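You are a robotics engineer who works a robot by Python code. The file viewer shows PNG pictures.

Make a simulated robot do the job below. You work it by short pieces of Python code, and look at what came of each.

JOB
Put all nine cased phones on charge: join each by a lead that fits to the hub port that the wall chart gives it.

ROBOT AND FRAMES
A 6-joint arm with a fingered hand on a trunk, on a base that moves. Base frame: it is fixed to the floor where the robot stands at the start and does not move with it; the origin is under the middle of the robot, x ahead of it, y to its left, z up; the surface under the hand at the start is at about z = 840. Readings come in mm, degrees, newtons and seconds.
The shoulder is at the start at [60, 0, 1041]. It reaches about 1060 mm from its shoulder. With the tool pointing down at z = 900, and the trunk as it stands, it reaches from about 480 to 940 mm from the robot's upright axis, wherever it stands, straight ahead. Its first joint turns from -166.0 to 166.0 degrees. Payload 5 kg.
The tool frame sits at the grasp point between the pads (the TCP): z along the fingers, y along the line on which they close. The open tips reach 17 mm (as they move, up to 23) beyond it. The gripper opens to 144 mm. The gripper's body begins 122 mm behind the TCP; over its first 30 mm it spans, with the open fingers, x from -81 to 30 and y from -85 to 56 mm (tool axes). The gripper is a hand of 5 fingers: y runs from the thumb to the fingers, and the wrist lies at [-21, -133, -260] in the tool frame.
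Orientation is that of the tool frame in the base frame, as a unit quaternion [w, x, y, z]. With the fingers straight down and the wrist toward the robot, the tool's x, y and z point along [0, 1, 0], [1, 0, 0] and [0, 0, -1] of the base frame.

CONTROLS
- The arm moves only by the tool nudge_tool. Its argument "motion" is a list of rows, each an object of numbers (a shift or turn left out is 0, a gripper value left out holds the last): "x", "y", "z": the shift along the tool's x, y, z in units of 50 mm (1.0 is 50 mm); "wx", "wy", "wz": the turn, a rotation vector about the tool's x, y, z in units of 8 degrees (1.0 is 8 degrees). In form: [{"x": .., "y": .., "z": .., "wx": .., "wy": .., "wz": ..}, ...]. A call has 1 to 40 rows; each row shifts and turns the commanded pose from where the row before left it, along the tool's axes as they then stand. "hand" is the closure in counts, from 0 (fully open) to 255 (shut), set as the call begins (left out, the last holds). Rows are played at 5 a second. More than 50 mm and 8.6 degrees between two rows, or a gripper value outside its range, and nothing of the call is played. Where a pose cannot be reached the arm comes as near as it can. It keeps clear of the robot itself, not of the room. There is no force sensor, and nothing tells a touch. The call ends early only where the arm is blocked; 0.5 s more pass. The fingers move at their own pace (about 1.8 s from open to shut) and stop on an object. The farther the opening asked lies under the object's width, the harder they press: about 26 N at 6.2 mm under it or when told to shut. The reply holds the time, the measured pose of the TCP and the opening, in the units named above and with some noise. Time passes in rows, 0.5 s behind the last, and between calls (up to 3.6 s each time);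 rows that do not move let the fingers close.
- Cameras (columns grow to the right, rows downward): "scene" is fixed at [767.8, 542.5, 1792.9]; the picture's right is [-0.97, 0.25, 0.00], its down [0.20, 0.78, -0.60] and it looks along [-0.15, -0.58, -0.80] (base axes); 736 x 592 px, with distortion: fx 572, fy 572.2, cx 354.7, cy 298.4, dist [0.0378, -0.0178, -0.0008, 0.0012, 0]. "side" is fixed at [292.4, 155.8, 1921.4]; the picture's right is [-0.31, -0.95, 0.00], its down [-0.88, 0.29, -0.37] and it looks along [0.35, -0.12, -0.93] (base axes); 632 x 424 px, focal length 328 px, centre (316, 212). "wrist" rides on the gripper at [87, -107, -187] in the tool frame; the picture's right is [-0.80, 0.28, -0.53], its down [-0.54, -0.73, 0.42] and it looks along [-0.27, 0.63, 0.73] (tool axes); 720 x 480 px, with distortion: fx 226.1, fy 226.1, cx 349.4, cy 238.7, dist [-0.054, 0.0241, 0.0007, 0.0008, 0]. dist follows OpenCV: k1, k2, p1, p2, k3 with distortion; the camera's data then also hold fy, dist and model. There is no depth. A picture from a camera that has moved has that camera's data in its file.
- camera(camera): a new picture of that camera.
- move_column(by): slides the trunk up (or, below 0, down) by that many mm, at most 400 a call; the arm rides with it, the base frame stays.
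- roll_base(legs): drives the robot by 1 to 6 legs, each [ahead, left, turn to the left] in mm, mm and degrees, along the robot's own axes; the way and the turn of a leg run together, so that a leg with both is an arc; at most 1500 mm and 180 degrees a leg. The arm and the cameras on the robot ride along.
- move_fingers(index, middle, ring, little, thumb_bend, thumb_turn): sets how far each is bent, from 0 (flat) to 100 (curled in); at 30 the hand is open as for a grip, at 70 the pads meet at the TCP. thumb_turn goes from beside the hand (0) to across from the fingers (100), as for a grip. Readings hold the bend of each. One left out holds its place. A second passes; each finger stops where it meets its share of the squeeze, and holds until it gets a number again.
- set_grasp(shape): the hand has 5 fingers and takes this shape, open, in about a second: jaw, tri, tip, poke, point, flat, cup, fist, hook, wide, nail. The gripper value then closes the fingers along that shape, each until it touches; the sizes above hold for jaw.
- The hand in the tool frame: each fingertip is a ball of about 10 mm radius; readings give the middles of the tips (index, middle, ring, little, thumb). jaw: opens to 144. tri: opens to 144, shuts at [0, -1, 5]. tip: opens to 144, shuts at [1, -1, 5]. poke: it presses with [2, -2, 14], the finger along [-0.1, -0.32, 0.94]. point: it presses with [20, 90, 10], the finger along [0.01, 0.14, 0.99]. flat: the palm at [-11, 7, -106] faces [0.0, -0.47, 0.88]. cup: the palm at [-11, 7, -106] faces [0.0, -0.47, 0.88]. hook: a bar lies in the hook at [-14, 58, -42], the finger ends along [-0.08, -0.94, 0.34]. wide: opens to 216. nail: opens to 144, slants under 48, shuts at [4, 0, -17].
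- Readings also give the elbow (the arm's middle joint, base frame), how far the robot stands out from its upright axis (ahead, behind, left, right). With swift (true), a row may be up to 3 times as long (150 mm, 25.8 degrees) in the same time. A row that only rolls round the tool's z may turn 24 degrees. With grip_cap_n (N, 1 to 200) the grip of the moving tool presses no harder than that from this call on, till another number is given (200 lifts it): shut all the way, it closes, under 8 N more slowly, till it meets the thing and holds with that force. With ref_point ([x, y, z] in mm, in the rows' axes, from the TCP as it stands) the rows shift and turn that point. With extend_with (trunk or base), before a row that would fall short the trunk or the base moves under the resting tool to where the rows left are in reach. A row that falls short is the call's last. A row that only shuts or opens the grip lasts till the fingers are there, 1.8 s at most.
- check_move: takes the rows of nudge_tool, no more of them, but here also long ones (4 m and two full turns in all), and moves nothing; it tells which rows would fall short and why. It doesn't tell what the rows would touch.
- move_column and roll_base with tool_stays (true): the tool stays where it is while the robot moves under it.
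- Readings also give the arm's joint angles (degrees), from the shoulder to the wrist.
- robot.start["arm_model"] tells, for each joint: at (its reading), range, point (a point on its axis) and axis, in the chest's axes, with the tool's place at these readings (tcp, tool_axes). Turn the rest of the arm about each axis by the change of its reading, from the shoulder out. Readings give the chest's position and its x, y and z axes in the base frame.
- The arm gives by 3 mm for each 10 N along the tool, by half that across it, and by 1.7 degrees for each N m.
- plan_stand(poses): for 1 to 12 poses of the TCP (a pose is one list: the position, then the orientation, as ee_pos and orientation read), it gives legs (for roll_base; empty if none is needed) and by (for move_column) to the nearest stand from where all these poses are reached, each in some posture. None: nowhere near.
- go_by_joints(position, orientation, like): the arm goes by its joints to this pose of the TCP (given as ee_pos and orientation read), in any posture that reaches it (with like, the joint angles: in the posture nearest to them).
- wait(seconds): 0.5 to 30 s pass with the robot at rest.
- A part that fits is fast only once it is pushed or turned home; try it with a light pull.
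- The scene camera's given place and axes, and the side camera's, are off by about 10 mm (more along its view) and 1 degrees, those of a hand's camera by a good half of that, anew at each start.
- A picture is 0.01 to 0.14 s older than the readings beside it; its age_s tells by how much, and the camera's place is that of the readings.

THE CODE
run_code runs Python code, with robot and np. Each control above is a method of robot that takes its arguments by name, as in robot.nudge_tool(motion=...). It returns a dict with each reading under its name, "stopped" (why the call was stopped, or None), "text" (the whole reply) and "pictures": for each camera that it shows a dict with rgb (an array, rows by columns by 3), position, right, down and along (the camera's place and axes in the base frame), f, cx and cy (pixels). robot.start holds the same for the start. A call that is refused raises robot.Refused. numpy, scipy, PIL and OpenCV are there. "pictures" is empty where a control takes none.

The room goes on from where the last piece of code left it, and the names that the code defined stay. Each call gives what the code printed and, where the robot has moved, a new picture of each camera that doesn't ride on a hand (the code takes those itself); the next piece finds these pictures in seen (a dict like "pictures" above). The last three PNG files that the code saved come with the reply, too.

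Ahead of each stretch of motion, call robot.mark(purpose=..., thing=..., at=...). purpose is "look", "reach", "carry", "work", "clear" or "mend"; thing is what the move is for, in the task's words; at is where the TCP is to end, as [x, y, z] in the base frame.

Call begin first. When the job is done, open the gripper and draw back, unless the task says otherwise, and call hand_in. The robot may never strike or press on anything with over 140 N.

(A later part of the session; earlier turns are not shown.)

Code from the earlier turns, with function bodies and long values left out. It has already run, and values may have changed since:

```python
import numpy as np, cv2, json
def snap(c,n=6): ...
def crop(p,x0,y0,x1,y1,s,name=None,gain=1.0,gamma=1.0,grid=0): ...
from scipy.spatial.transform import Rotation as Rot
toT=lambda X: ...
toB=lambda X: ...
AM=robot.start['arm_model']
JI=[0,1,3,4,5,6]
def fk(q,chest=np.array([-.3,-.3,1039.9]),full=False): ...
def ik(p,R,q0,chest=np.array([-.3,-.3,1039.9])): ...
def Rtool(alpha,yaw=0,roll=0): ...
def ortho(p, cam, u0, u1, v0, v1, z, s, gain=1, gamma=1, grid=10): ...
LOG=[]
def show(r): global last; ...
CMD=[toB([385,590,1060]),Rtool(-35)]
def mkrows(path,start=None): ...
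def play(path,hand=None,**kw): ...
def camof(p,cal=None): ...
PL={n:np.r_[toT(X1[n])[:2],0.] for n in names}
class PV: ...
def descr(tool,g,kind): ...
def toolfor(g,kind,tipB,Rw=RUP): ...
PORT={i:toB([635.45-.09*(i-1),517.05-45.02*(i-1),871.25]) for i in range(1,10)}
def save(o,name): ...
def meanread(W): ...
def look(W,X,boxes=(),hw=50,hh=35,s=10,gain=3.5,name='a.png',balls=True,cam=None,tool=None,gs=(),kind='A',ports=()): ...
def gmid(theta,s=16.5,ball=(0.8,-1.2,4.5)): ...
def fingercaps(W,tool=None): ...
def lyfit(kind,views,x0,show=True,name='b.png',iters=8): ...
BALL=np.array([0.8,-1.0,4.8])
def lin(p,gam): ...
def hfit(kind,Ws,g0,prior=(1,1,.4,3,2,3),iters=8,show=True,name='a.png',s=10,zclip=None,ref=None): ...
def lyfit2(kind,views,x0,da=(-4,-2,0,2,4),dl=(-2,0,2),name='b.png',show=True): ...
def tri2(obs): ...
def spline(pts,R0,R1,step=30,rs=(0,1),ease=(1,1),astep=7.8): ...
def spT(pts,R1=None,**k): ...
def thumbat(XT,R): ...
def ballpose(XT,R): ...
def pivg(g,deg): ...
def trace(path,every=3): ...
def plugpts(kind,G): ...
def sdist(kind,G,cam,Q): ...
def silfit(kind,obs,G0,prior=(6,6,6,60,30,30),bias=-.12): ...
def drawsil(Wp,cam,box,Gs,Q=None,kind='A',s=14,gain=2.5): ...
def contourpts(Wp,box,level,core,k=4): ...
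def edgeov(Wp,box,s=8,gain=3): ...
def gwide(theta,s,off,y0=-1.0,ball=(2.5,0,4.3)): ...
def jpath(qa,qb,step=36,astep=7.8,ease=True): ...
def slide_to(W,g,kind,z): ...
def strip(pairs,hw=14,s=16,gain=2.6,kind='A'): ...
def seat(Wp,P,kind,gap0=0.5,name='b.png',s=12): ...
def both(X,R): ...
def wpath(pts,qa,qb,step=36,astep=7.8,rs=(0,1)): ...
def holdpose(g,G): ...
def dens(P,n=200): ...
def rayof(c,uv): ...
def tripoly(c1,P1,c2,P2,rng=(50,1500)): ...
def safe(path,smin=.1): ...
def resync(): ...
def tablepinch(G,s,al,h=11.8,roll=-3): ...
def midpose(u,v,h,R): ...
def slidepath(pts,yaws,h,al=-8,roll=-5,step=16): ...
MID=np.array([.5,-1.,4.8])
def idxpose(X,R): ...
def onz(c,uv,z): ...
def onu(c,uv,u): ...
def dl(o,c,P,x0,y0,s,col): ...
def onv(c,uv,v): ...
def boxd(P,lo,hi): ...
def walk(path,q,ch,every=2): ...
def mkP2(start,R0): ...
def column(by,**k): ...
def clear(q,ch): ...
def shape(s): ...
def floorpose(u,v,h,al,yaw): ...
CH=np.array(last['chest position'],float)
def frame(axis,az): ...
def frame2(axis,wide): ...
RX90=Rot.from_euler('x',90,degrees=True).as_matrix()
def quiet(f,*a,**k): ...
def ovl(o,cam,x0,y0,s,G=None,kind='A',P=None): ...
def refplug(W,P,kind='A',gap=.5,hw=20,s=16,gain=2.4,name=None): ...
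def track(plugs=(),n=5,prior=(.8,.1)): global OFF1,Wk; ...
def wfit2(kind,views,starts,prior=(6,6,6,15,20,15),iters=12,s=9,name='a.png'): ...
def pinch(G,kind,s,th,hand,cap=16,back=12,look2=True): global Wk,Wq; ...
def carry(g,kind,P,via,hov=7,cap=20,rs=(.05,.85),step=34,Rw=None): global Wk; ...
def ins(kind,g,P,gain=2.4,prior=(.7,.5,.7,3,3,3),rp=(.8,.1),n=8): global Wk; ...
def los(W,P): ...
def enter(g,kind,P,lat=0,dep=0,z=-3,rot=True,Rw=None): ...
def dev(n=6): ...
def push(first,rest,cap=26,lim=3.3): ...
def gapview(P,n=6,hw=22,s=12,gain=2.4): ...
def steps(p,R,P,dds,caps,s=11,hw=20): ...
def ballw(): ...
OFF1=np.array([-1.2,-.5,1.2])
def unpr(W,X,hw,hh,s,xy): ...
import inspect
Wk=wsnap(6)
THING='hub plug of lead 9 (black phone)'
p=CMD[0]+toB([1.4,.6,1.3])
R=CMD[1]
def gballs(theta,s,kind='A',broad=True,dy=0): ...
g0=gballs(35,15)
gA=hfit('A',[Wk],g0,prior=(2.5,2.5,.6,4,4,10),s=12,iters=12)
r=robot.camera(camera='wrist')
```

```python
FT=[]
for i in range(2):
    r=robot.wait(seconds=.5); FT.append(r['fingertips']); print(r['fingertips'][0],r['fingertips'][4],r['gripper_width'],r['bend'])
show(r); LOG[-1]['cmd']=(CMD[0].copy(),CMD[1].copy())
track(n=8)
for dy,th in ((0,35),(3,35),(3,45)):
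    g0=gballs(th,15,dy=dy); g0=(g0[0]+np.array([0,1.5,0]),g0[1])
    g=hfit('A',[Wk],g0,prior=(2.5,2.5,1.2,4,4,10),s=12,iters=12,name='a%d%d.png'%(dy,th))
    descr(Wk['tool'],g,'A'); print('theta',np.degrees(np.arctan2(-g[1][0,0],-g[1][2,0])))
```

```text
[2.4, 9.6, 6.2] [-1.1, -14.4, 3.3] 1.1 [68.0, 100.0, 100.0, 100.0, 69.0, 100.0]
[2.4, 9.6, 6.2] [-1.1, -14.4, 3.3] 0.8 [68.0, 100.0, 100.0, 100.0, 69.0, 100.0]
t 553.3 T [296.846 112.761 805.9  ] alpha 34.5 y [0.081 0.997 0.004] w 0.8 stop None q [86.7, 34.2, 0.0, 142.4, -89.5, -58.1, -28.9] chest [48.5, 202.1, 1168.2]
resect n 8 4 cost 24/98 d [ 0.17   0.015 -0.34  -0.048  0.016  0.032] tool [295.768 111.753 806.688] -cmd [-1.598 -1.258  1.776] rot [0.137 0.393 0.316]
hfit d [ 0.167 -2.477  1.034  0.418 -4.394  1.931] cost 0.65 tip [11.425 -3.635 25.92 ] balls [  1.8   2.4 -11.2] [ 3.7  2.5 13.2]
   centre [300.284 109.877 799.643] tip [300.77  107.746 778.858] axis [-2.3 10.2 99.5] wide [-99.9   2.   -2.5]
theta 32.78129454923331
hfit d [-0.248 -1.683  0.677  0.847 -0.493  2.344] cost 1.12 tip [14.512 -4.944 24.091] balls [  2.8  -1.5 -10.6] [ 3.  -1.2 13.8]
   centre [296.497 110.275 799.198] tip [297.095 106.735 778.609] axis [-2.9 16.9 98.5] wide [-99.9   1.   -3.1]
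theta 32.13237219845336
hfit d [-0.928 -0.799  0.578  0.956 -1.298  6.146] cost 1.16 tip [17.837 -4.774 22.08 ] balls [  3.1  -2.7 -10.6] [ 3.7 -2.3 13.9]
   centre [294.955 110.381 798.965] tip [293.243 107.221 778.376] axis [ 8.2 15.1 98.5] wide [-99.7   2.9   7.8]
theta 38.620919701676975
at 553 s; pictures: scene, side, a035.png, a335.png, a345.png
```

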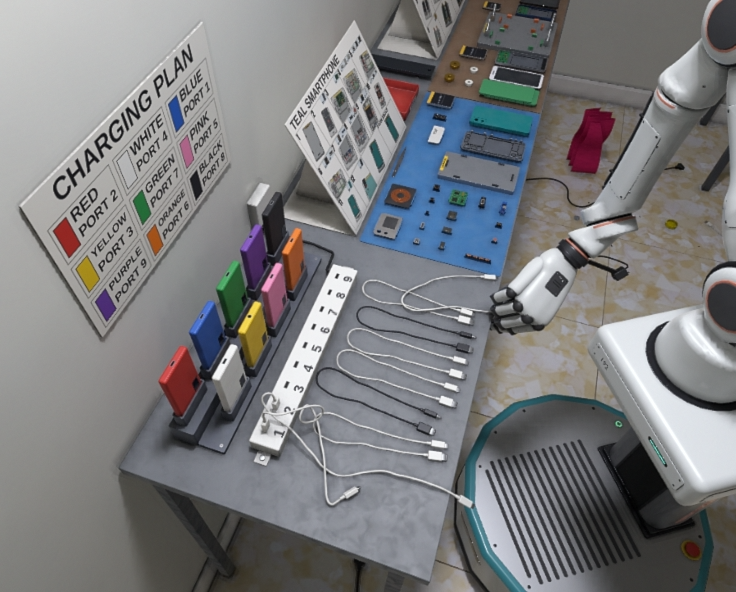

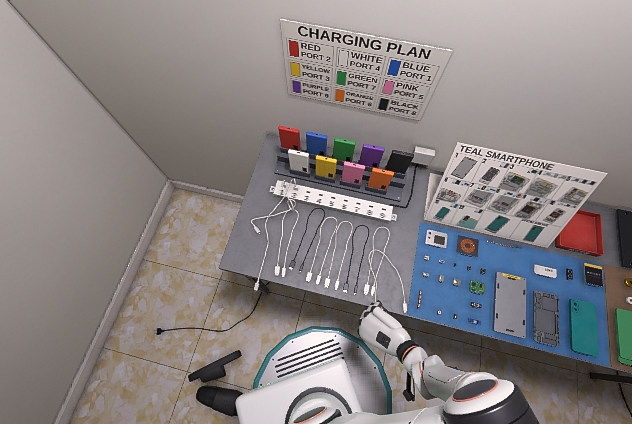

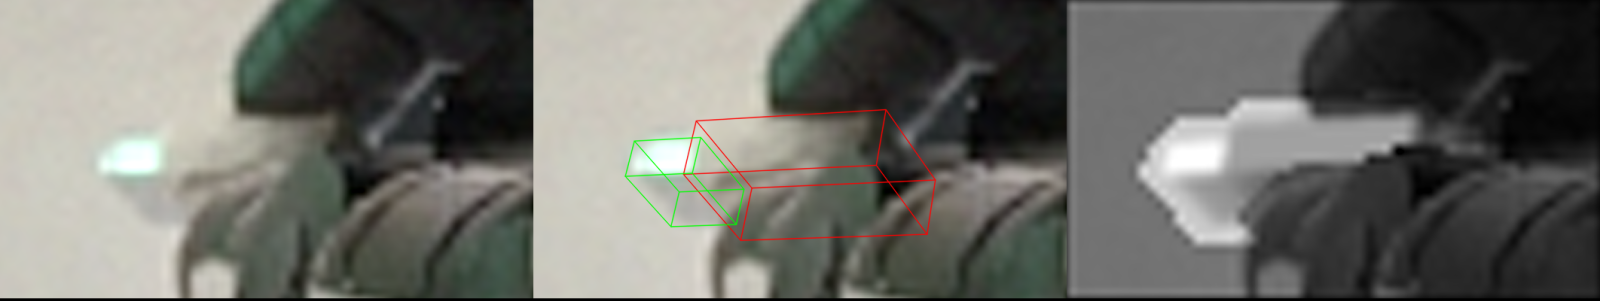

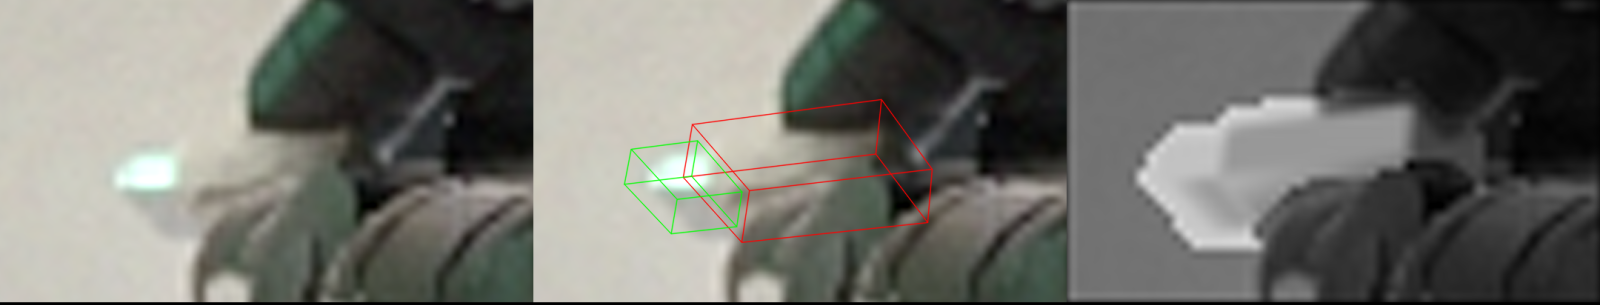

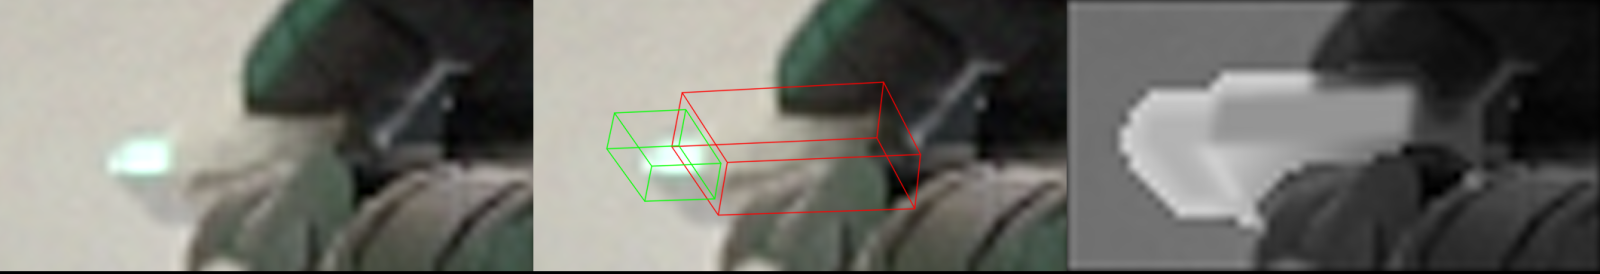

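```python
g0=gballs(35,15); g0=(g0[0]+np.array([0,1.5,0]),g0[1])
gA=hfit('A',[Wk],g0,prior=(2.5,2.5,1.2,4,4,10),s=12,iters=12,show=False)
P=PORT[8]
p,R=toolfor(gA,'A',P+[0,0,8]); p=p-toB([-1.2,-1,1])
print(toT(p),toT(R.T).round(2)); print(both(toT(p),R))
qa=np.array(last['joint angles'],float)
qb,e,s=ik(p,R,np.array([16,45,0,101,103,-58,-89.]),CH); print(qb,e,s,clear(qb,CH))
qb2,e,s=ik(p,R,np.array([16,45,0,101,-77,58,91.]),CH); print(qb2,e,s)
path=wpath([CMD[0],toB([284,113,835]),toB([320,125,915]),toB([480,175,965]),p+toB([-25,0,35]),p],qa,qb,rs=(.15,.9))
walk(path,qa,CH,3)
```

```text
hfit d [ 0.167 -2.477  1.034  0.418 -4.394  1.931] cost 0.65 tip [11.425 -3.635 25.92 ] balls [  1.8   2.4 -11.2] [ 3.7  2.5 13.2]
[637.07  207.281 906.453] [[ 0.11  0.84 -0.54]
 [ 0.99 -0.06  0.1 ]
 [ 0.05 -0.55 -0.84]]
[  21   37  107 -107   43   78] s0.24 | [  21   37  107 -107   43   78] s0.24
[ 20.841  36.657   0.    106.842  95.206 -42.774 -79.735] 9.289278122381383e-06 0.24199571014330476 {'slab': np.float64(51.45254140256861), 'leg': np.float64(297.76285170451246), 'slip': np.float64(1021.225492118238), 'hub': np.float64(21.452541402568613), 'ph': np.float64(-3.3873761055883733), 'wall': np.float64(151.61262389441163), 'ph2': np.float64(51.61262389441163), 'cords': np.float64(33.19954765619667), 'base': np.float64(700.9011505355163), 'floor': np.float64(909.8092092053906)}
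[  20.832   36.658    0.     106.853 -106.96    42.777   78.107] 4.6859059404064085e-05 0.24194250782440305
   [297. 113. 805.] [ 87.  34. 142. -90. -58. -29.] zmin 786 umax 355
   [288. 113. 820.] [ 89.  31. 145. -90. -58. -29.] zmin 800 umax 348
   [284. 113. 842.] [ 89.  25. 149. -90. -58. -29.] zmin 818 umax 343
   [291. 116. 873.] [ 88.  16. 156. -79. -57. -32.] zmin 845 umax 358
   [313. 123. 907.] [ 80.   6. 164. -59. -56. -37.] zmin 873 umax 387
   [347. 133. 935.] [ 66.   1. 166. -37. -54. -43.] zmin 898 umax 422
   [391. 148. 953.] [ 52.   1. 164. -15. -52. -49.] zmin 916 umax 468
   [442. 163. 962.] [ 38.   5. 158.   8. -50. -56.] zmin 928 umax 522
   [494. 179. 965.] [ 29.  11. 148.  30. -48. -62.] zmin 936 umax 581
   [544. 193. 963.] [ 23.  18. 137.  52. -46. -68.] zmin 941 umax 634
   [585. 202. 955.] [ 20.  24. 125.  72. -45. -73.] zmin 941 umax 673
   [612. 207. 941.] [ 20.  29. 114.  91. -43. -79.] zmin 930 umax 705
   [628. 208. 923.] [ 21.  34. 109.  95. -43. -80.] zmin 913 umax 722
   [637. 207. 906.] [ 21.  37. 107.  95. -43. -80.] zmin 897 umax 731
   0 [293. 113. 812.] [ 88.  33. 144. -89. -58. -29.] e0.00 s0.32 st2 {'slab': 2}
   3 [284. 113. 842.] [ 89.  25. 149. -90. -58. -29.] e0.00 s0.31 st3 {'slab': 11}
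   6 [300. 119. 890.] [ 84.  11. 160. -69. -56. -35.] e0.00 s0.25 st10 {'slab': 36}
   9 [347. 133. 935.] [ 66.   1. 166. -37. -54. -43.] e0.00 s0.20 st11 {'slab': 80}
   12 [416. 155. 959.] [ 45.   3. 161.  -3. -51. -53.] e0.00 s0.21 st11 {'slab': 103}
   15 [494. 179. 965.] [ 29.  11. 148.  30. -48. -62.] e0.00 s0.26 st11 {'slab': 110}
   18 [566. 198. 960.] [ 21.  21. 131.  62. -45. -71.] e0.00 s0.26 st10 {'slab': 105, 'hub': 81, 'ph': 86}
   21 [612. 207. 941.] [ 20.  29. 114.  91. -43. -79.] e0.00 s0.25 st9 {'slab': 86, 'hub': 56, 'ph': 24, 'ph2': 79, 'cords': 60}
   24 [633. 208. 914.] [ 21.  35. 108.  95. -43. -80.] e0.00 s0.24 st2 {'slab': 59, 'hub': 29, 'ph': 1, 'ph2': 56, 'cords': 38}
   25 [637. 207. 906.] [ 21.  37. 107.  95. -43. -80.] e0.00 s0.24 st1 {'slab': 51, 'hub': 21, 'ph': -3, 'ph2': 51, 'cords': 33}
  min {'slab': 2, 'leg': 294, 'slip': 855, 'hub': 21, 'ph': -3, 'wall': 151, 'ph2': 51, 'cords': 33, 'base': 500, 'floor': 815}
at 553 s; pictures: none, as the robot has not moved
```

```python
print(np.array(AM['range']))
from scipy.interpolate import CubicSpline,PchipInterpolator
def jpath(pts,qs,step=36,astep=7.8,ease=.4,verbose=3):
    """TCP through pts (base frame, first = start); wrist joints through qs (one 3-vector per point)"""
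    P=np.array(pts,float); W=np.array(qs,float)
    d=np.r_[0,np.cumsum(np.maximum(np.linalg.norm(np.diff(P,axis=0),axis=1),1)**.7)]; d/=d[-1]
    cp=CubicSpline(d,P,bc_type='natural'); cw=PchipInterpolator(d,W)
    ss=np.linspace(0,1,161); q=np.array(last['joint angles'],float); Q=[]
    def solve(s,q):
        q=q.copy(); q[4:]=cw(s); X=cp(s)
        for it in range(15):
            p,R=fk(q,CH); e=X-p
            if np.linalg.norm(e)<1e-3: break
            J=np.array([(fk(q+np.eye(7)[k]*.01,CH)[0]-p)/.01 for k in (0,1,3)]).T; q[[0,1,3]]+=np.clip(np.linalg.solve(J,e),-10,10)
        return q
    for s in ss: q=solve(s,q); Q.append(q)
    F=[fk(q,CH) for q in Q]
    c=np.r_[0,np.cumsum([max(np.linalg.norm(a[0]-b[0])/step,np.degrees(Rot.from_matrix(a[1].T@b[1]).magnitude())/astep,np.abs(qa_-qb_).max()/12) for a,b,qa_,qb_ in zip(F,F[1:],Q,Q[1:])])]
    n=int(np.ceil(c[-1]*(1+ease*.5))); t=np.arange(1,n+1)/n; t=(1-ease)*t+ease*(3*t*t-2*t**3)
    sv=np.interp(t*c[-1],c,ss); QQ=[solve(s,Q[int(round(s*160))]) for s in sv]; out=[fk(q,CH) for q in QQ]
    mn={}
    for i,(q,(p,R)) in enumerate(zip(QQ,out)):
        o=clear(q,CH)
        for k in o: mn[k]=min(mn.get(k,1e9),o[k])
        if verbose and (i%verbose==0 or i==n-1): print('  ',i,toT(p).round(),q[JI].round(),'z',toT(R[:,2]).round(2),{k:int(v) for k,v in o.items() if v<70})
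    print('   n',n,'J3 max %.0f'%max(q[3] for q in QQ),'min',{k:int(v) for k,v in mn.items() if v<200})
    return out,QQ
qs0=ik(CMD[0],CMD[1],qa,CH)[0]
q1=ik(toB([296,116,868]),Rtool(10,-3),qs0,CH)[0]; print(q1)
pts=[CMD[0],toB([289,114,828]),toB([303,117,875]),toB([440,160,945]),p+toB([-30,0,32]),p]
qs=[qs0[4:],(qs0[4:]+q1[4:])/2,q1[4:],[-122,-15,45],qb2[4:]+[0,-4,-3],qb2[4:]]
path,QQ=jpath(pts,qs,verbose=1)
r=robot.check_move(motion=mkrows(path)); print(r['text'])
```

```text
[[-164.  164.]
 [ -84.  118.]
 [   0.    0.]
 [   2.  147.]
 [-164.  164.]
 [-164.  164.]
 [-172.  172.]]
[  74.1     21.482    0.     133.405 -118.948  -62.148   29.167]
   0 [295. 113. 809.] [ 87.  33. 141. -92. -59. -23.] z [ 0.54 -0.03 -0.84] {'slab': 0}
   1 [293. 113. 814.] [ 86.  32. 140. -96. -59. -16.] z [ 0.49 -0.01 -0.87] {'slab': 2}
   2 [291. 114. 820.] [  85.   31.  139. -100.  -60.   -8.] z [ 0.44  0.01 -0.9 ] {'slab': 4}
   3 [289. 114. 829.] [  83.   29.  138. -105.  -60.    1.] z [ 0.38  0.03 -0.93] {'slab': 6}
   4 [289. 114. 841.] [  81.   26.  136. -110.  -61.   10.] z [ 0.31  0.03 -0.95] {'slab': 5}
   5 [293. 115. 855.] [  77.   24.  135. -115.  -62.   20.] z [ 0.24  0.02 -0.97] {'slab': 7}
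   6 [305. 118. 878.] [  73.   20.  133. -119.  -62.   30.] z [ 0.19 -0.03 -0.98] {'slab': 23}
   7 [328. 124. 900.] [  67.   14.  135. -120.  -57.   35.] z [ 0.2  -0.13 -0.97] {'slab': 45}
   8 [352. 131. 915.] [  62.    9.  137. -121.  -47.   37.] z [ 0.24 -0.24 -0.94] {'slab': 59}
   9 [377. 139. 927.] [  55.    5.  139. -122.  -37.   39.] z [ 0.27 -0.34 -0.9 ] {}
   10 [406. 149. 937.] [  49.    4.  140. -122.  -26.   42.] z [ 0.3  -0.43 -0.85] {}
   11 [439. 160. 945.] [  43.    4.  139. -122.  -15.   45.] z [ 0.31 -0.5  -0.81] {}
   12 [468. 169. 950.] [  38.    6.  137. -121.   -7.   49.] z [ 0.3  -0.54 -0.79] {}
   13 [489. 176. 953.] [  35.    8.  135. -120.    0.   52.] z [ 0.27 -0.57 -0.78] {}
   14 [507. 181. 954.] [  32.   11.  133. -118.    7.   56.] z [ 0.24 -0.58 -0.78] {}
   15 [523. 186. 955.] [  30.   13.  131. -116.   12.   59.] z [ 0.21 -0.59 -0.78] {}
   16 [538. 191. 955.] [  28.   15.  128. -114.   18.   62.] z [ 0.17 -0.59 -0.79] {}
   17 [552. 195. 954.] [  26.   17.  126. -112.   23.   65.] z [ 0.15 -0.58 -0.8 ] {}
   18 [566. 198. 952.] [  24.   20.  123. -110.   27.   68.] z [ 0.12 -0.58 -0.81] {}
   19 [579. 202. 950.] [  23.   22.  121. -109.   32.   71.] z [ 0.1  -0.57 -0.82] {'hub': 67, 'ph': 59}
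   20 [593. 205. 946.] [  22.   25.  118. -108.   36.   73.] z [ 0.08 -0.56 -0.83] {'hub': 60, 'ph': 43}
   21 [610. 208. 937.] [  21.   29.  114. -107.   39.   75.] z [ 0.07 -0.55 -0.83] {'hub': 51, 'ph': 24, 'cords': 67}
   22 [626. 208. 922.] [  21.   33.  110. -107.   42.   77.] z [ 0.06 -0.55 -0.84] {'slab': 66, 'hub': 36, 'ph': 8, 'ph2': 63, 'cords': 46}
   23 [637. 207. 906.] [  21.   37.  107. -107.   43.   78.] z [ 0.05 -0.55 -0.84] {'slab': 51, 'hub': 21, 'ph': -3, 'ph2': 51, 'cords': 33}
   n 24 J3 max 141 min {'slab': 0, 'hub': 21, 'ph': -3, 'wall': 151, 'ph2': 51, 'cords': 33}
every row is in reach
fingertips at the last pose, as now bent (base frame): [[655.0, -179.0, 902.0], [659.0, -137.0, 982.0], [646.0, -145.0, 1003.0], [638.0, -152.0, 1018.0], [634.0, -166.0, 903.0]]
at 553 s; pictures: scene, side
```

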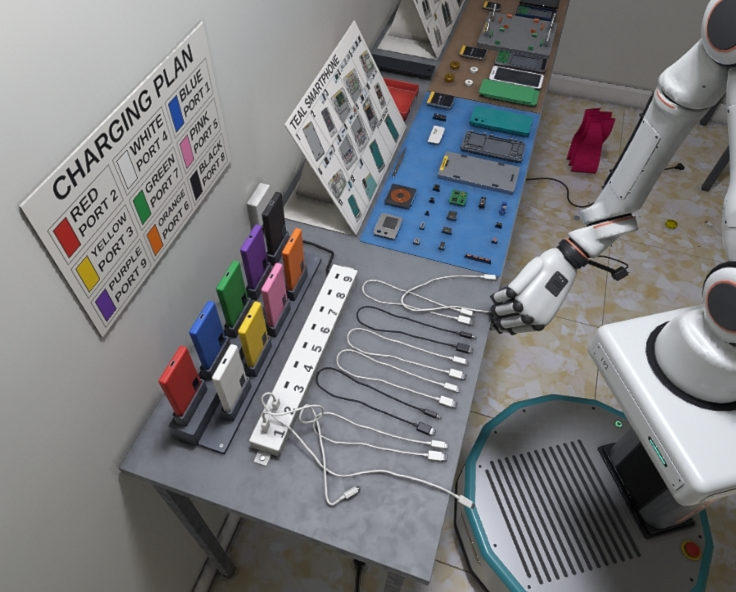

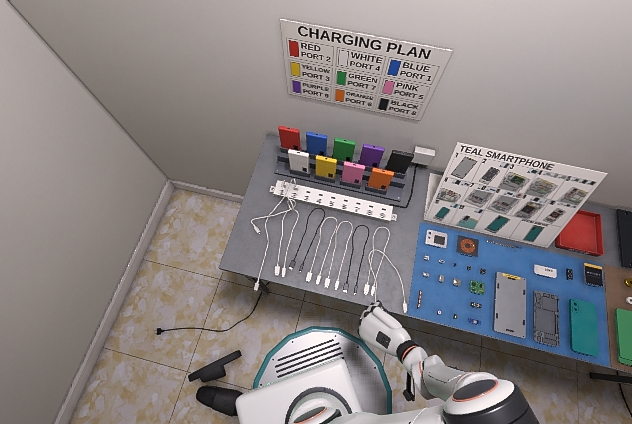

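```python
path[-1]=(path[-1][0]-toB([2,0,-1]),path[-1][1])
robot.mark(purpose='carry',thing=THING,at=list(path[-1][0]))
play(path+[path[-1]],hand=255,grip_cap_n=16)
S=snap('scene',6); cs=camof(S)
gB=ins('A',gA,P,prior=(1,1,.8,3,4,5))
crop(S,230,170,430,370,5,'c.png',gain=1.1)
```

```text
t 559.2 T [635.354 207.685 907.9  ] alpha 3.2 y [ 0.994 -0.062  0.096] w 0.2 stop None q [20.5, 36.1, 0.0, 107.4, -106.4, 42.7, 77.9] chest [49.8, 202.5, 1168.8]
   n 25 cmd [635.07  207.281 907.453] meas-cmd [0.284 0.404 0.447] rot [0.277 0.326 0.043] tips [3.0, 9.6, 7.1] [1.9, -14.3, 3.7]
resect n 11 5 cost 36/108 d [ 0.955 -0.35  -0.866  0.078 -0.015  0.15 ] tool [633.52  207.789 908.955] -cmd [-1.55   0.508  1.503] rot [ 0.239  0.17  -0.085]
hfit d [-0.868  0.901  0.112 -2.858 -2.682  1.129] cost 1.47 tip [12.358 -2.901 26.414] balls [  1.1   2.  -11.4] [ 3.3  3.2 12.7]
   centre [632.328 204.355 900.774] tip [633.233 204.004 879.896] axis [-4.3  1.7 99.9] wide [ 5.2 99.9 -1.5]
   tip-target [-1.59  2.09  8.65]
at 559 s; pictures: scene, side, a.png, b.png, c.png
```

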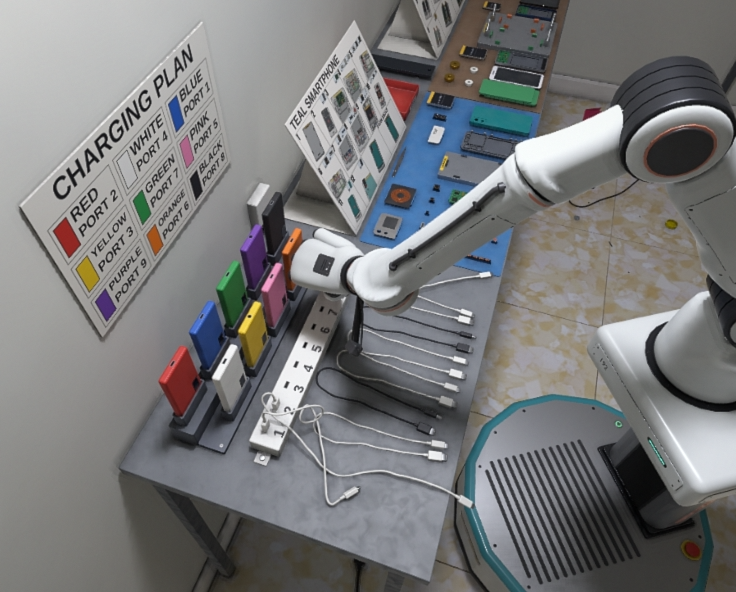

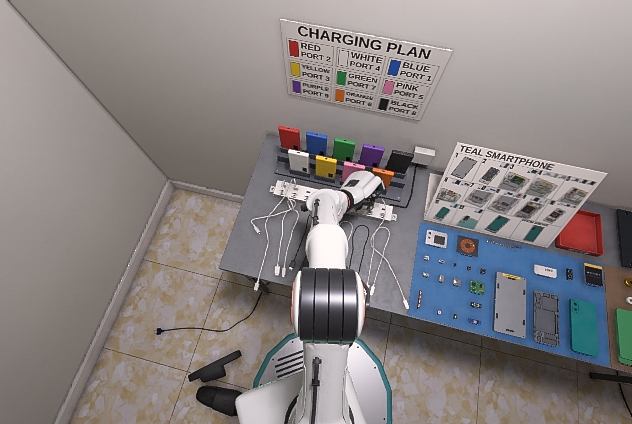

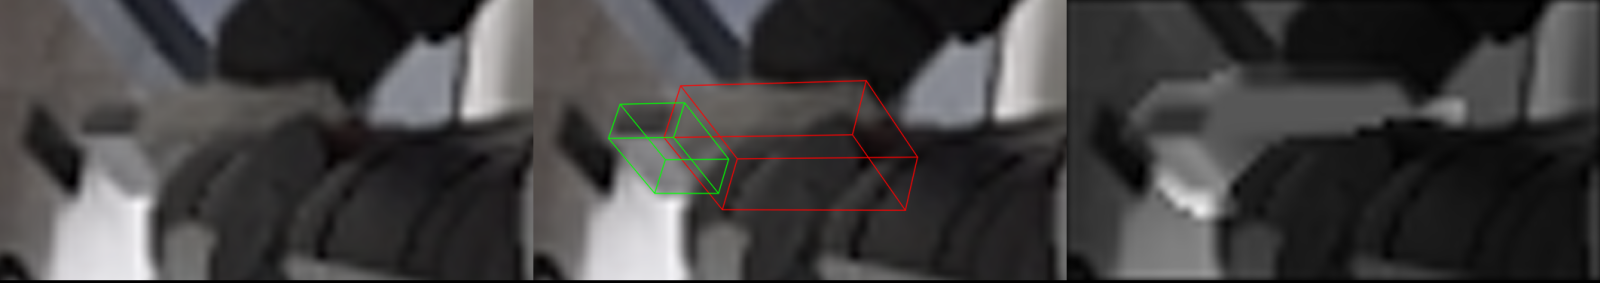

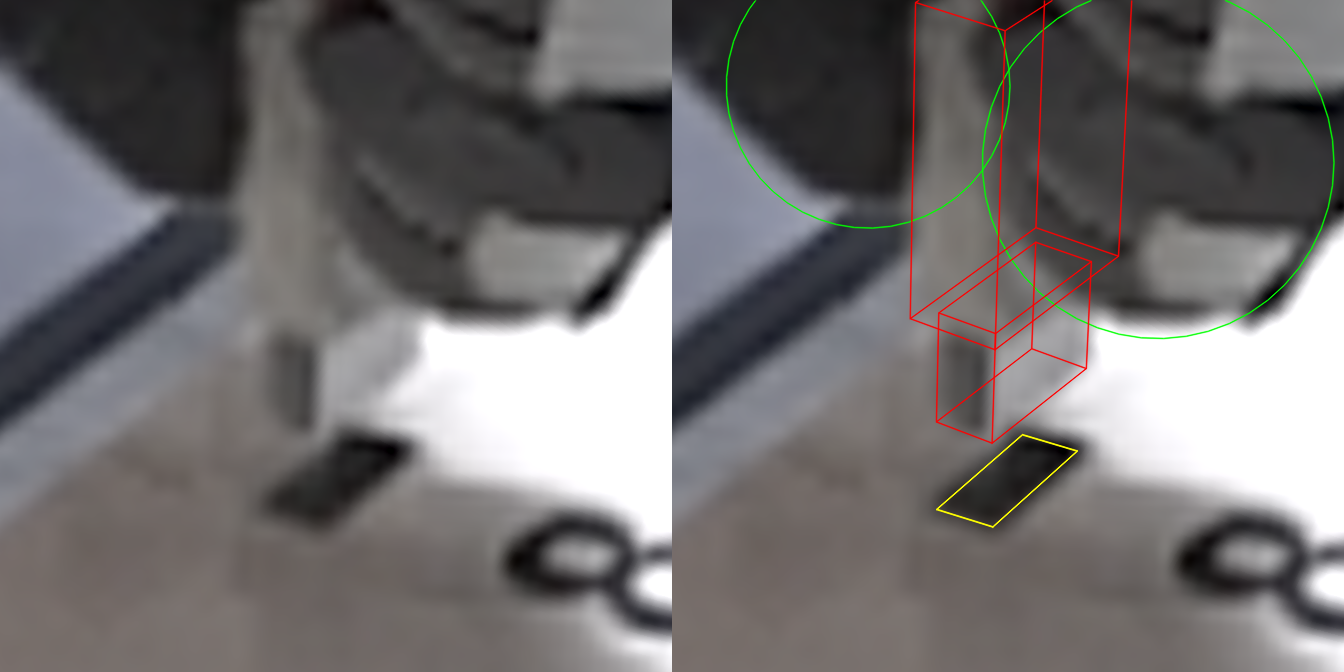

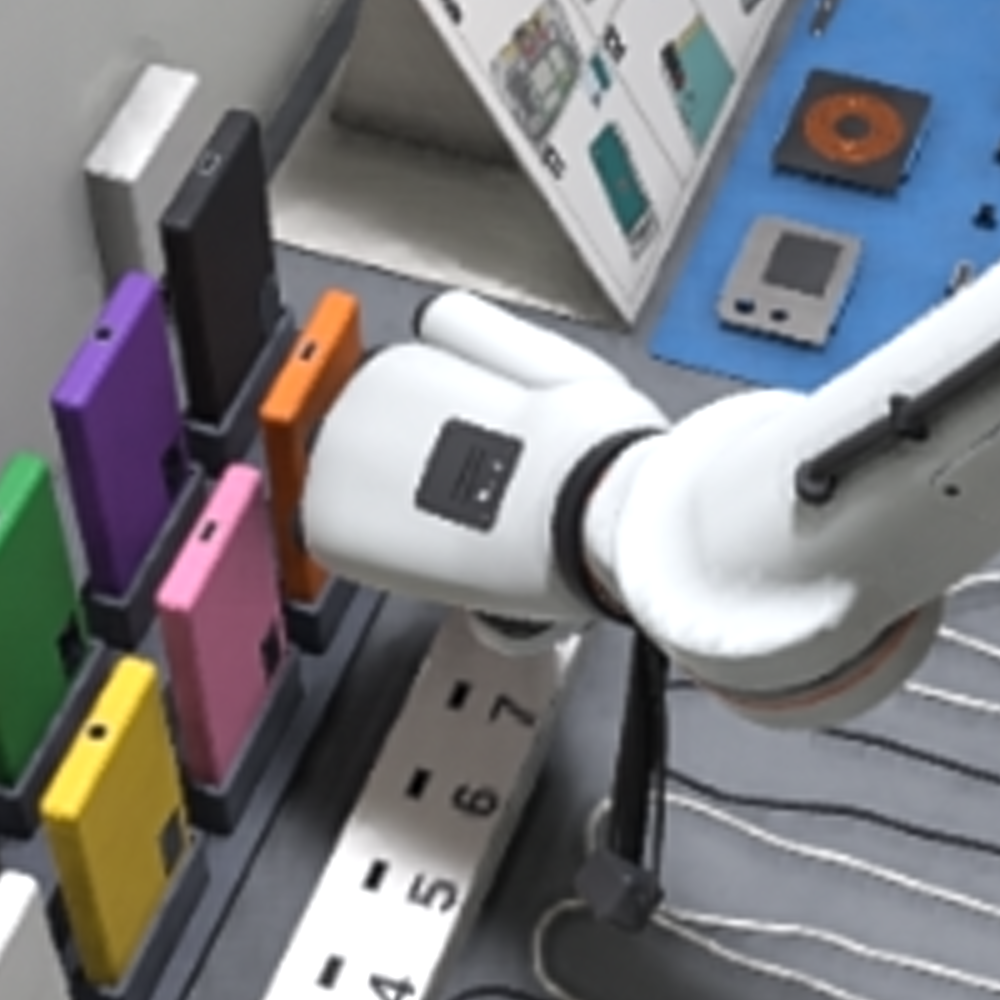

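```python
gC=enter(gB,'A',P,lat=0,dep=0,z=-2.5)
print(OFF1, toT(Wk['tool'][0]-CMD[0]))
```

```text
rows 6 jstep 2 smin 0.22 [  21.   37.  106. -106.   38.   75.] [  22.   37.  107. -105.   41.   77.] cam z 1003
t 560.6 T [636.203 206.924 899.2  ] alpha 2.8 y [ 0.998 -0.012  0.056] w 0.3 stop None q [22.1, 36.5, 0.0, 106.7, -105.1, 37.9, 75.7] chest [49.5, 202.8, 1168.9]
   n 6 cmd [637.745 204.775 896.326] meas-cmd [-1.541  2.15   2.874] rot [0.254 0.072 0.036] tips [3.0, 9.6, 7.1] [1.0, -13.9, 3.9]
resect n 10 5 cost 40/106 d [ 0.332  0.459 -1.326  0.06   0.039  0.07 ] tool [636.769 205.91  900.487] -cmd [-0.976  1.135  4.161] rot [0.189 0.045 0.076]
hfit d [-0.068 -0.153  0.418 -1.367  3.5   -1.197] cost 1.24 tip [12.557 -4.592 26.213] balls [  1.8   2.5 -11.6] [ 2.9  2.3 12.2]
   centre [635.006 202.373 892.237] tip [633.785 202.808 871.378] axis [ 5.8 -2.1 99.8] wide [  2.1 100.    2. ]
   tip-target [-1.04  0.9   0.13]
[-1.598 -1.258  1.776] [-0.976  1.135  4.161]
at 561 s; pictures: scene, side, a.png, b.png
```

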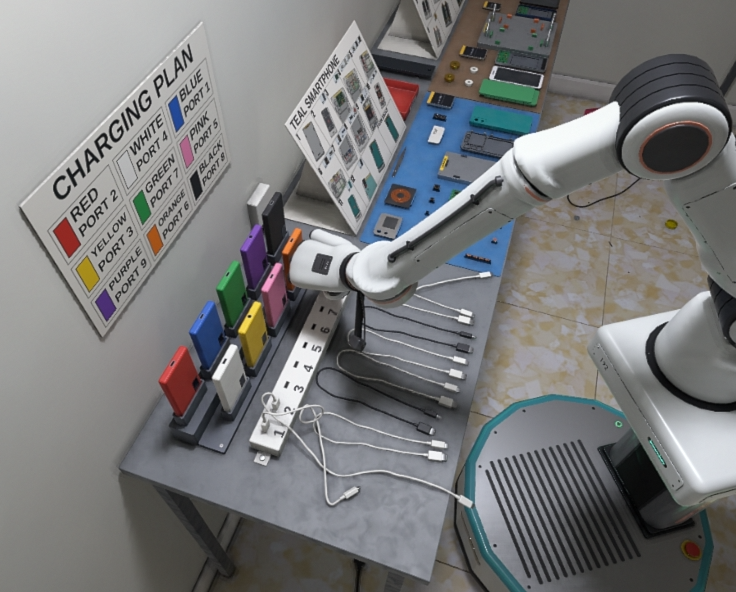

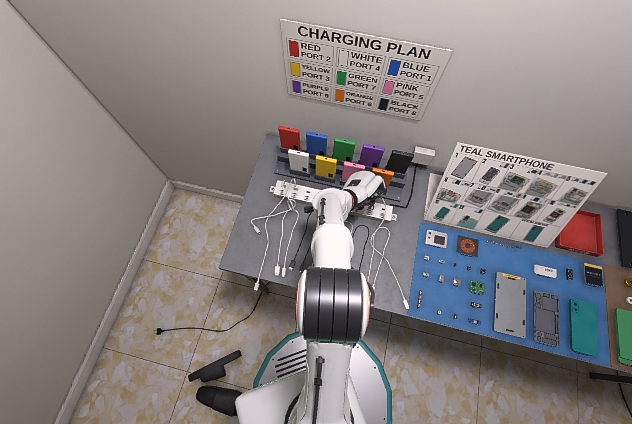

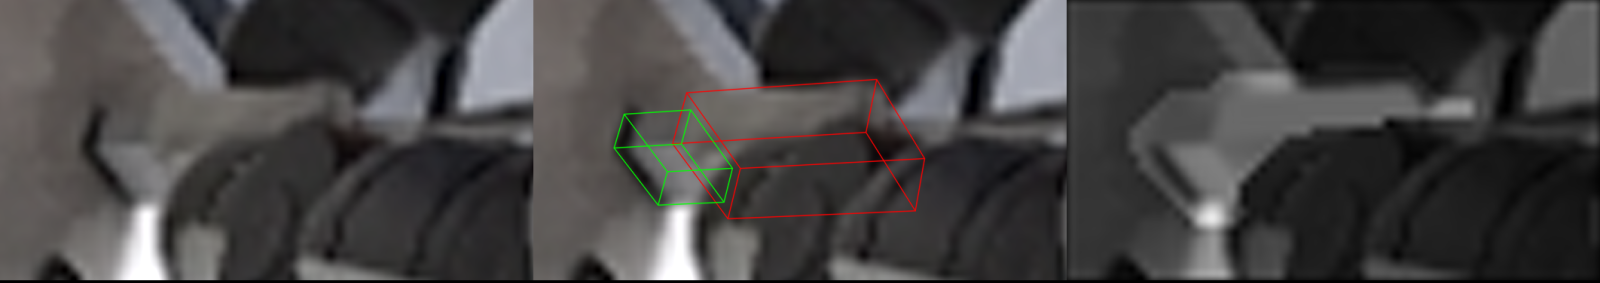

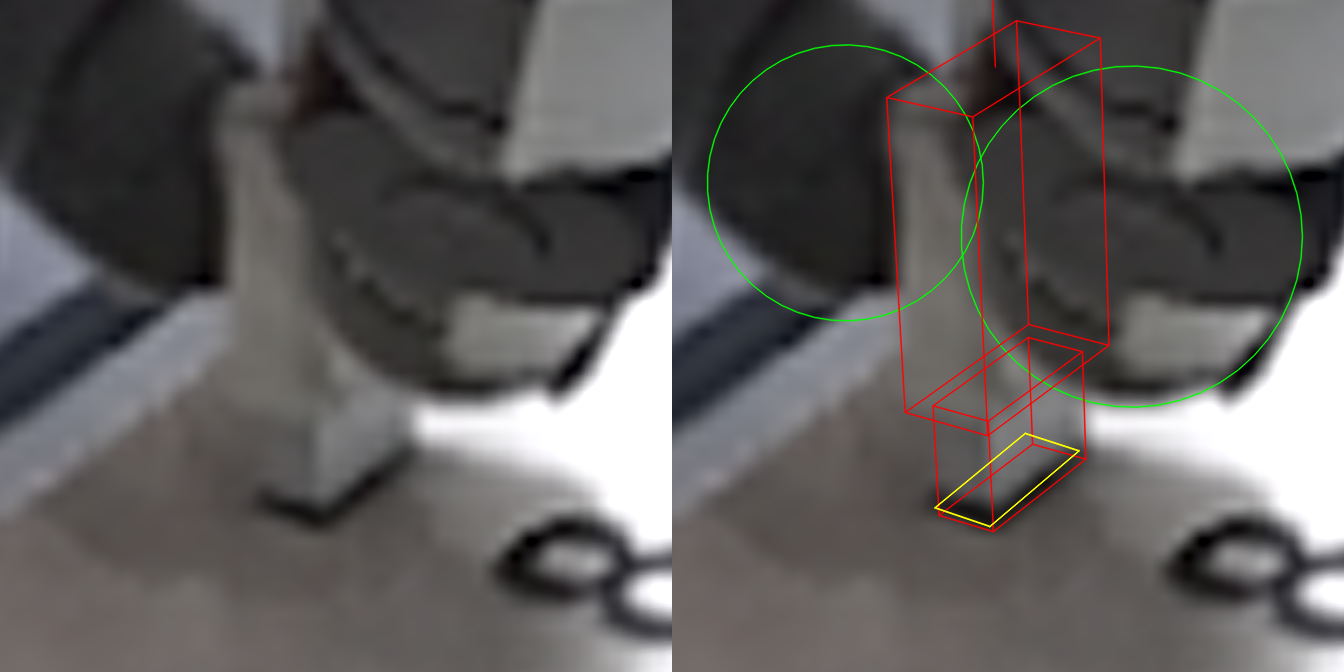

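```python
d,rt=los(Wk,P); print(d)
p0,R0=CMD[0].copy(),CMD[1].copy()
sh=-toB(d*2.0)
play([(p0+[0,0,3.2]+sh*.3,R0),(p0+[0,0,3.2]+sh,R0),(p0+[0,0,1.5]+sh,R0),(p0+sh,R0)],hand=255,grip_cap_n=18)
im,dd=gapview(P,n=8,hw=22,s=16); print(dd); save(im,'a.png')
```

```text
[ 0.533 -0.846  0.   ]
t 561.7 T [637.181 207.438 897.5  ] alpha 2.9 y [ 0.998 -0.01   0.057] w 0.6 stop None q [21.9, 36.7, 0.0, 106.7, -105.4, 38.1, 76.0] chest [49.7, 202.5, 1168.9]
   n 4 cmd [636.678 206.467 896.326] meas-cmd [0.503 0.971 1.174] rot [0.075 0.042 0.096] tips [1.8, 9.0, 5.6] [0.9, -15.1, 3.6]
[0.4 2.  1.9]
at 562 s; pictures: scene, side, a.png
```

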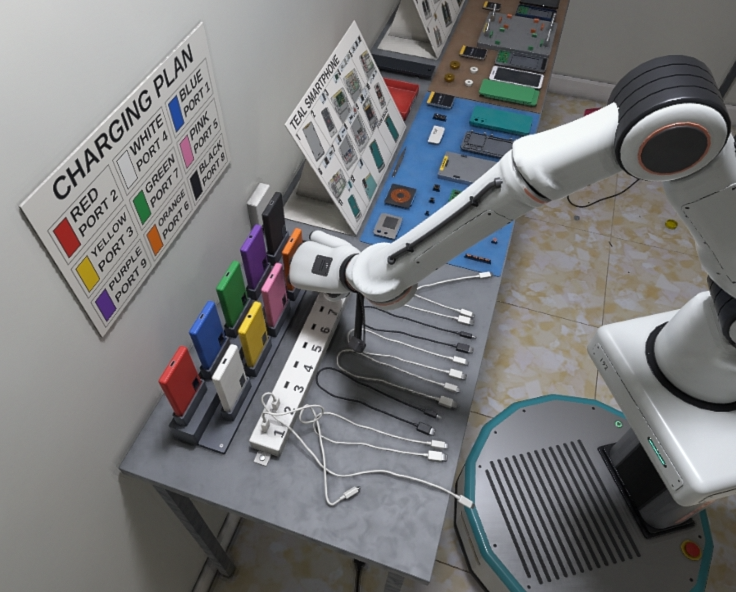

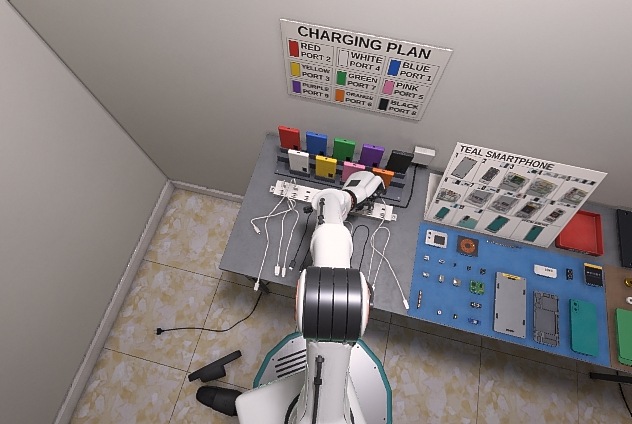

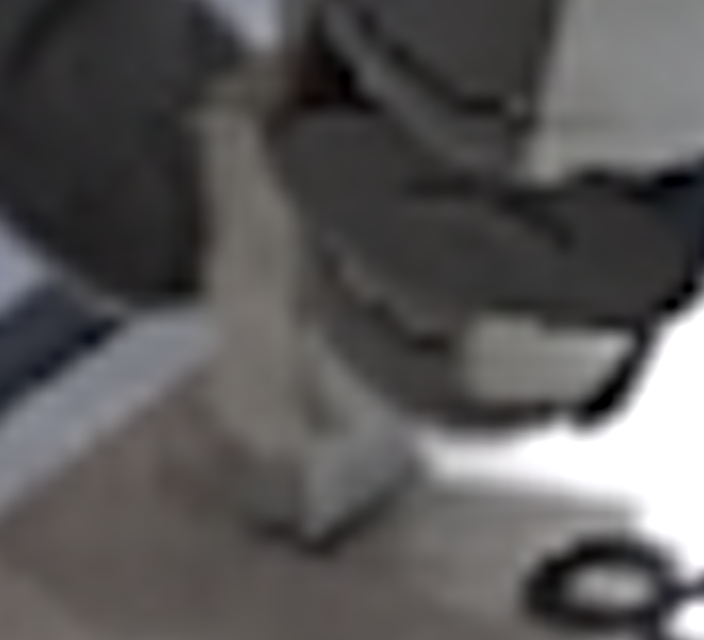

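```python
p0,R0=CMD[0].copy(),CMD[1].copy()
robot.mark(purpose='work',thing=THING,at=list(p0+[0,0,-12]))
ims=[]
for zs in ([-2,-4.5,-7],[-9.5,-12,-12]):
    play([(p0+[0,0,z],R0) for z in zs],hand=255,grip_cap_n=24)
    im,dd=gapview(P,n=8,hw=22,s=14); print(zs,dd); ims.append(im)
    if dd[2]>9: break
save(np.hstack(ims),'a.png')
```

```text
t 562.7 T [637.769 207.818 895.   ] alpha 3.2 y [ 0.998 -0.008  0.06 ] w 0.5 stop None q [21.9, 37.2, 0.0, 106.6, -106.3, 38.2, 76.9] chest [49.3, 202.9, 1168.9]
   n 3 cmd [636.678 206.467 889.326] meas-cmd [1.091 1.351 5.674] rot [ 0.075 -0.175  0.264] tips [1.8, 9.0, 5.6] [0.3, -14.0, 3.3]
[-2, -4.5, -7] [1.2 1.5 5.4]
t 563.3 T [638.352 207.838 890.3  ] alpha 3.0 y [ 0.998 -0.01   0.058] w 0.5 stop None q [21.8, 37.7, 0.0, 106.5, -107.0, 38.4, 77.7] chest [49.3, 202.8, 1168.9]
   n 3 cmd [636.678 206.467 884.326] meas-cmd [1.674 1.371 5.974] rot [ 0.021 -0.054  0.122] tips [1.8, 9.0, 5.6] [0.3, -14.0, 3.3]
[-9.5, -12, -12] [1.1 1.8 6.2]
at 563 s; pictures: scene, side, a.png
```

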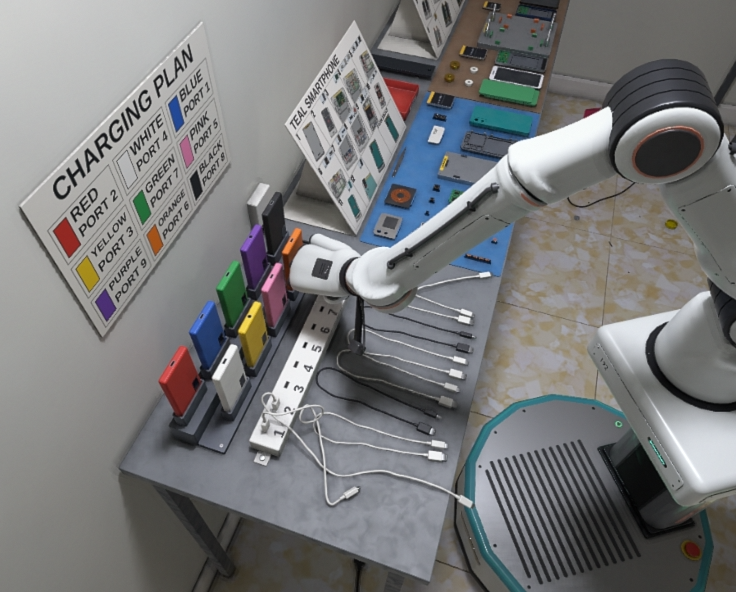

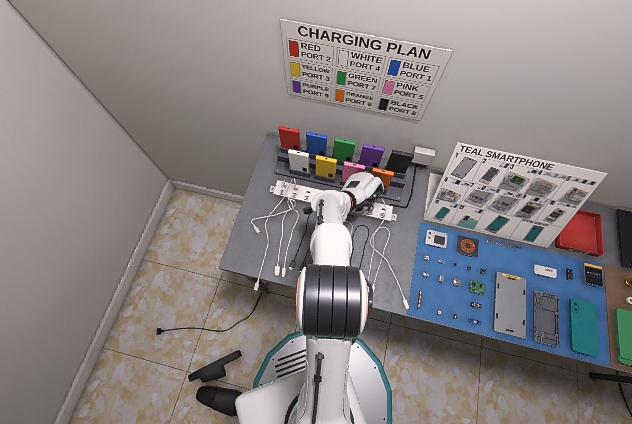

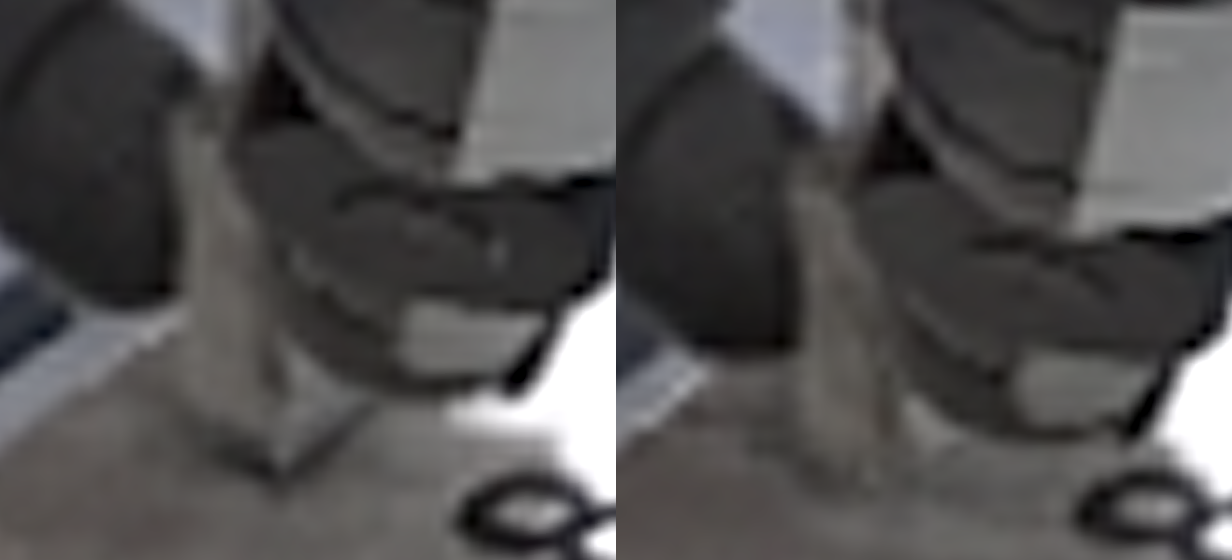

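```python
ims=[]
play([(p0+[0,0,-14],R0)],hand=255,grip_cap_n=24)
im,dd=gapview(P,n=8,hw=22,s=14); print(dd); ims.append(im); zs=last['ee_pos'][2]
pz=p0.copy(); pz[2]=zs-0.45
play([(pz+[0,0,-2],R0),(pz+[0,0,2.2],R0)],hand=255,grip_cap_n=24)
im,dd=gapview(P,n=8,hw=22,s=14); print(dd); ims.append(im)
save(np.hstack(ims),'a.png')
```

```text
t 563.8 T [638.599 207.64  890.   ] alpha 3.2 y [ 0.998 -0.011  0.063] w 0.5 stop None q [21.9, 37.9, 0.0, 106.4, -107.1, 38.4, 77.8] chest [49.3, 202.0, 1169.9]
   n 1 cmd [636.678 206.467 882.326] meas-cmd [1.921 1.173 7.674] rot [ 0.025 -0.341  0.044] tips [1.8, 9.0, 5.6] [-1.0, -14.8, 3.8]
[1.4 1.6 7.9]
t 564.5 T [637.186 207.798 891.4  ] alpha 3.0 y [ 0.998 -0.007  0.057] w 0.6 stop None q [22.0, 37.3, 0.0, 106.7, -106.5, 38.0, 77.2] chest [50.0, 201.4, 1167.4]
   n 2 cmd [636.678 206.467 891.75 ] meas-cmd [ 0.508  1.332 -0.35 ] rot [0.195 0.046 0.309] tips [1.8, 9.0, 5.6] [0.6, -14.3, 3.6]
[ 0.1 -0.6 -0.8]
at 565 s; pictures: scene, side, a.png
```

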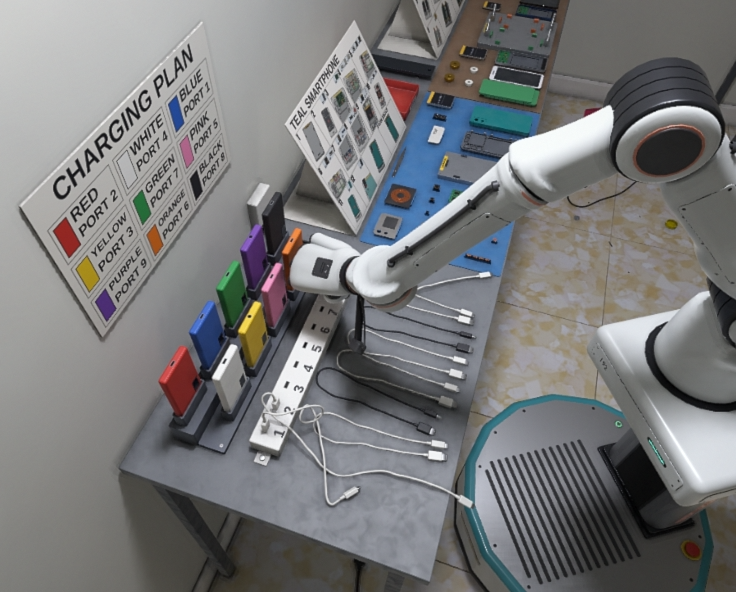

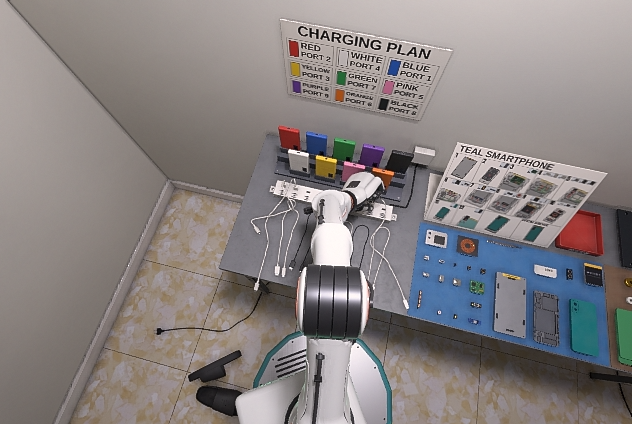

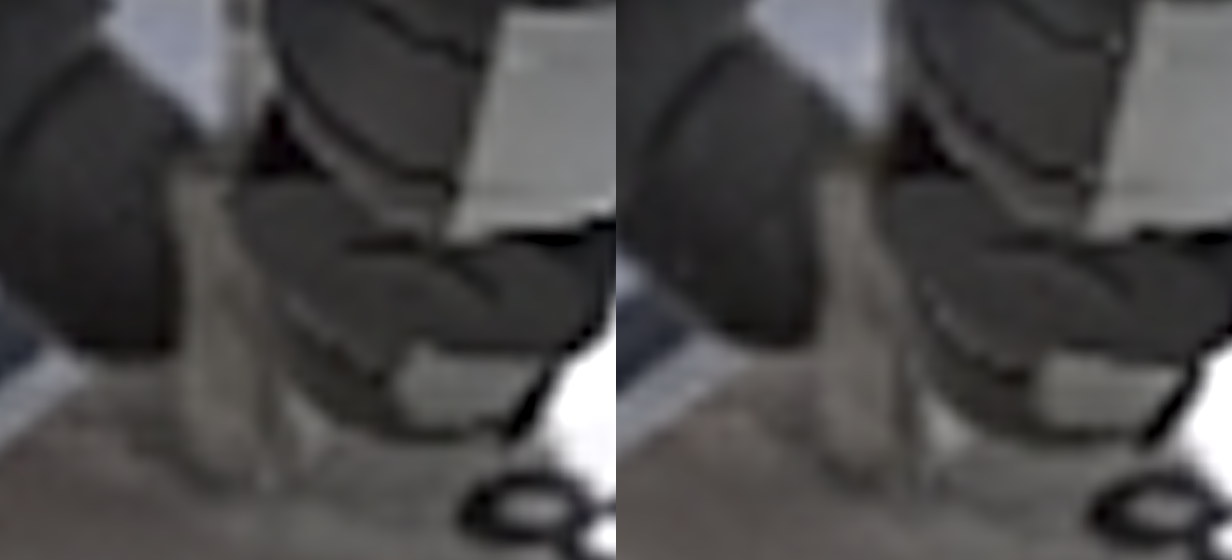

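```python
S=snap('scene',8); cs=camof(S)
save(ortho(S,cs,280,640,0,330,843,3.2,gain=1.2,grid=20),'a.png')
import time; t0=time.time()
for n in ('A8','C8','C7'):
    x=lyfit(n[0] if n!='C7' else 'B',[(S,cs)],PL[n],name='l%s.png'%n,show=(n=='A8')); print(n,PL[n],time.time()-t0)
print(MID)
```

```text
lyfit A [360.485 161.553  -1.576] sd [0.055 0.037 0.272] cost 2.55
A8 [360.523 161.597   1.508] 1.6585752964019775
lyfit C [359.561 131.13   -5.962] sd [0.136 0.051 0.416] cost 2.05
C8 [360.822 129.584   0.636] 2.9762442111968994
lyfit B [348.942 195.095   0.343] sd [0.053 0.026 0.192] cost 3.06
C7 [349.687 195.313   0.542] 3.808032989501953
[ 0.5 -1.   4.8]
at 565 s; pictures: a.png, lA8.png
```

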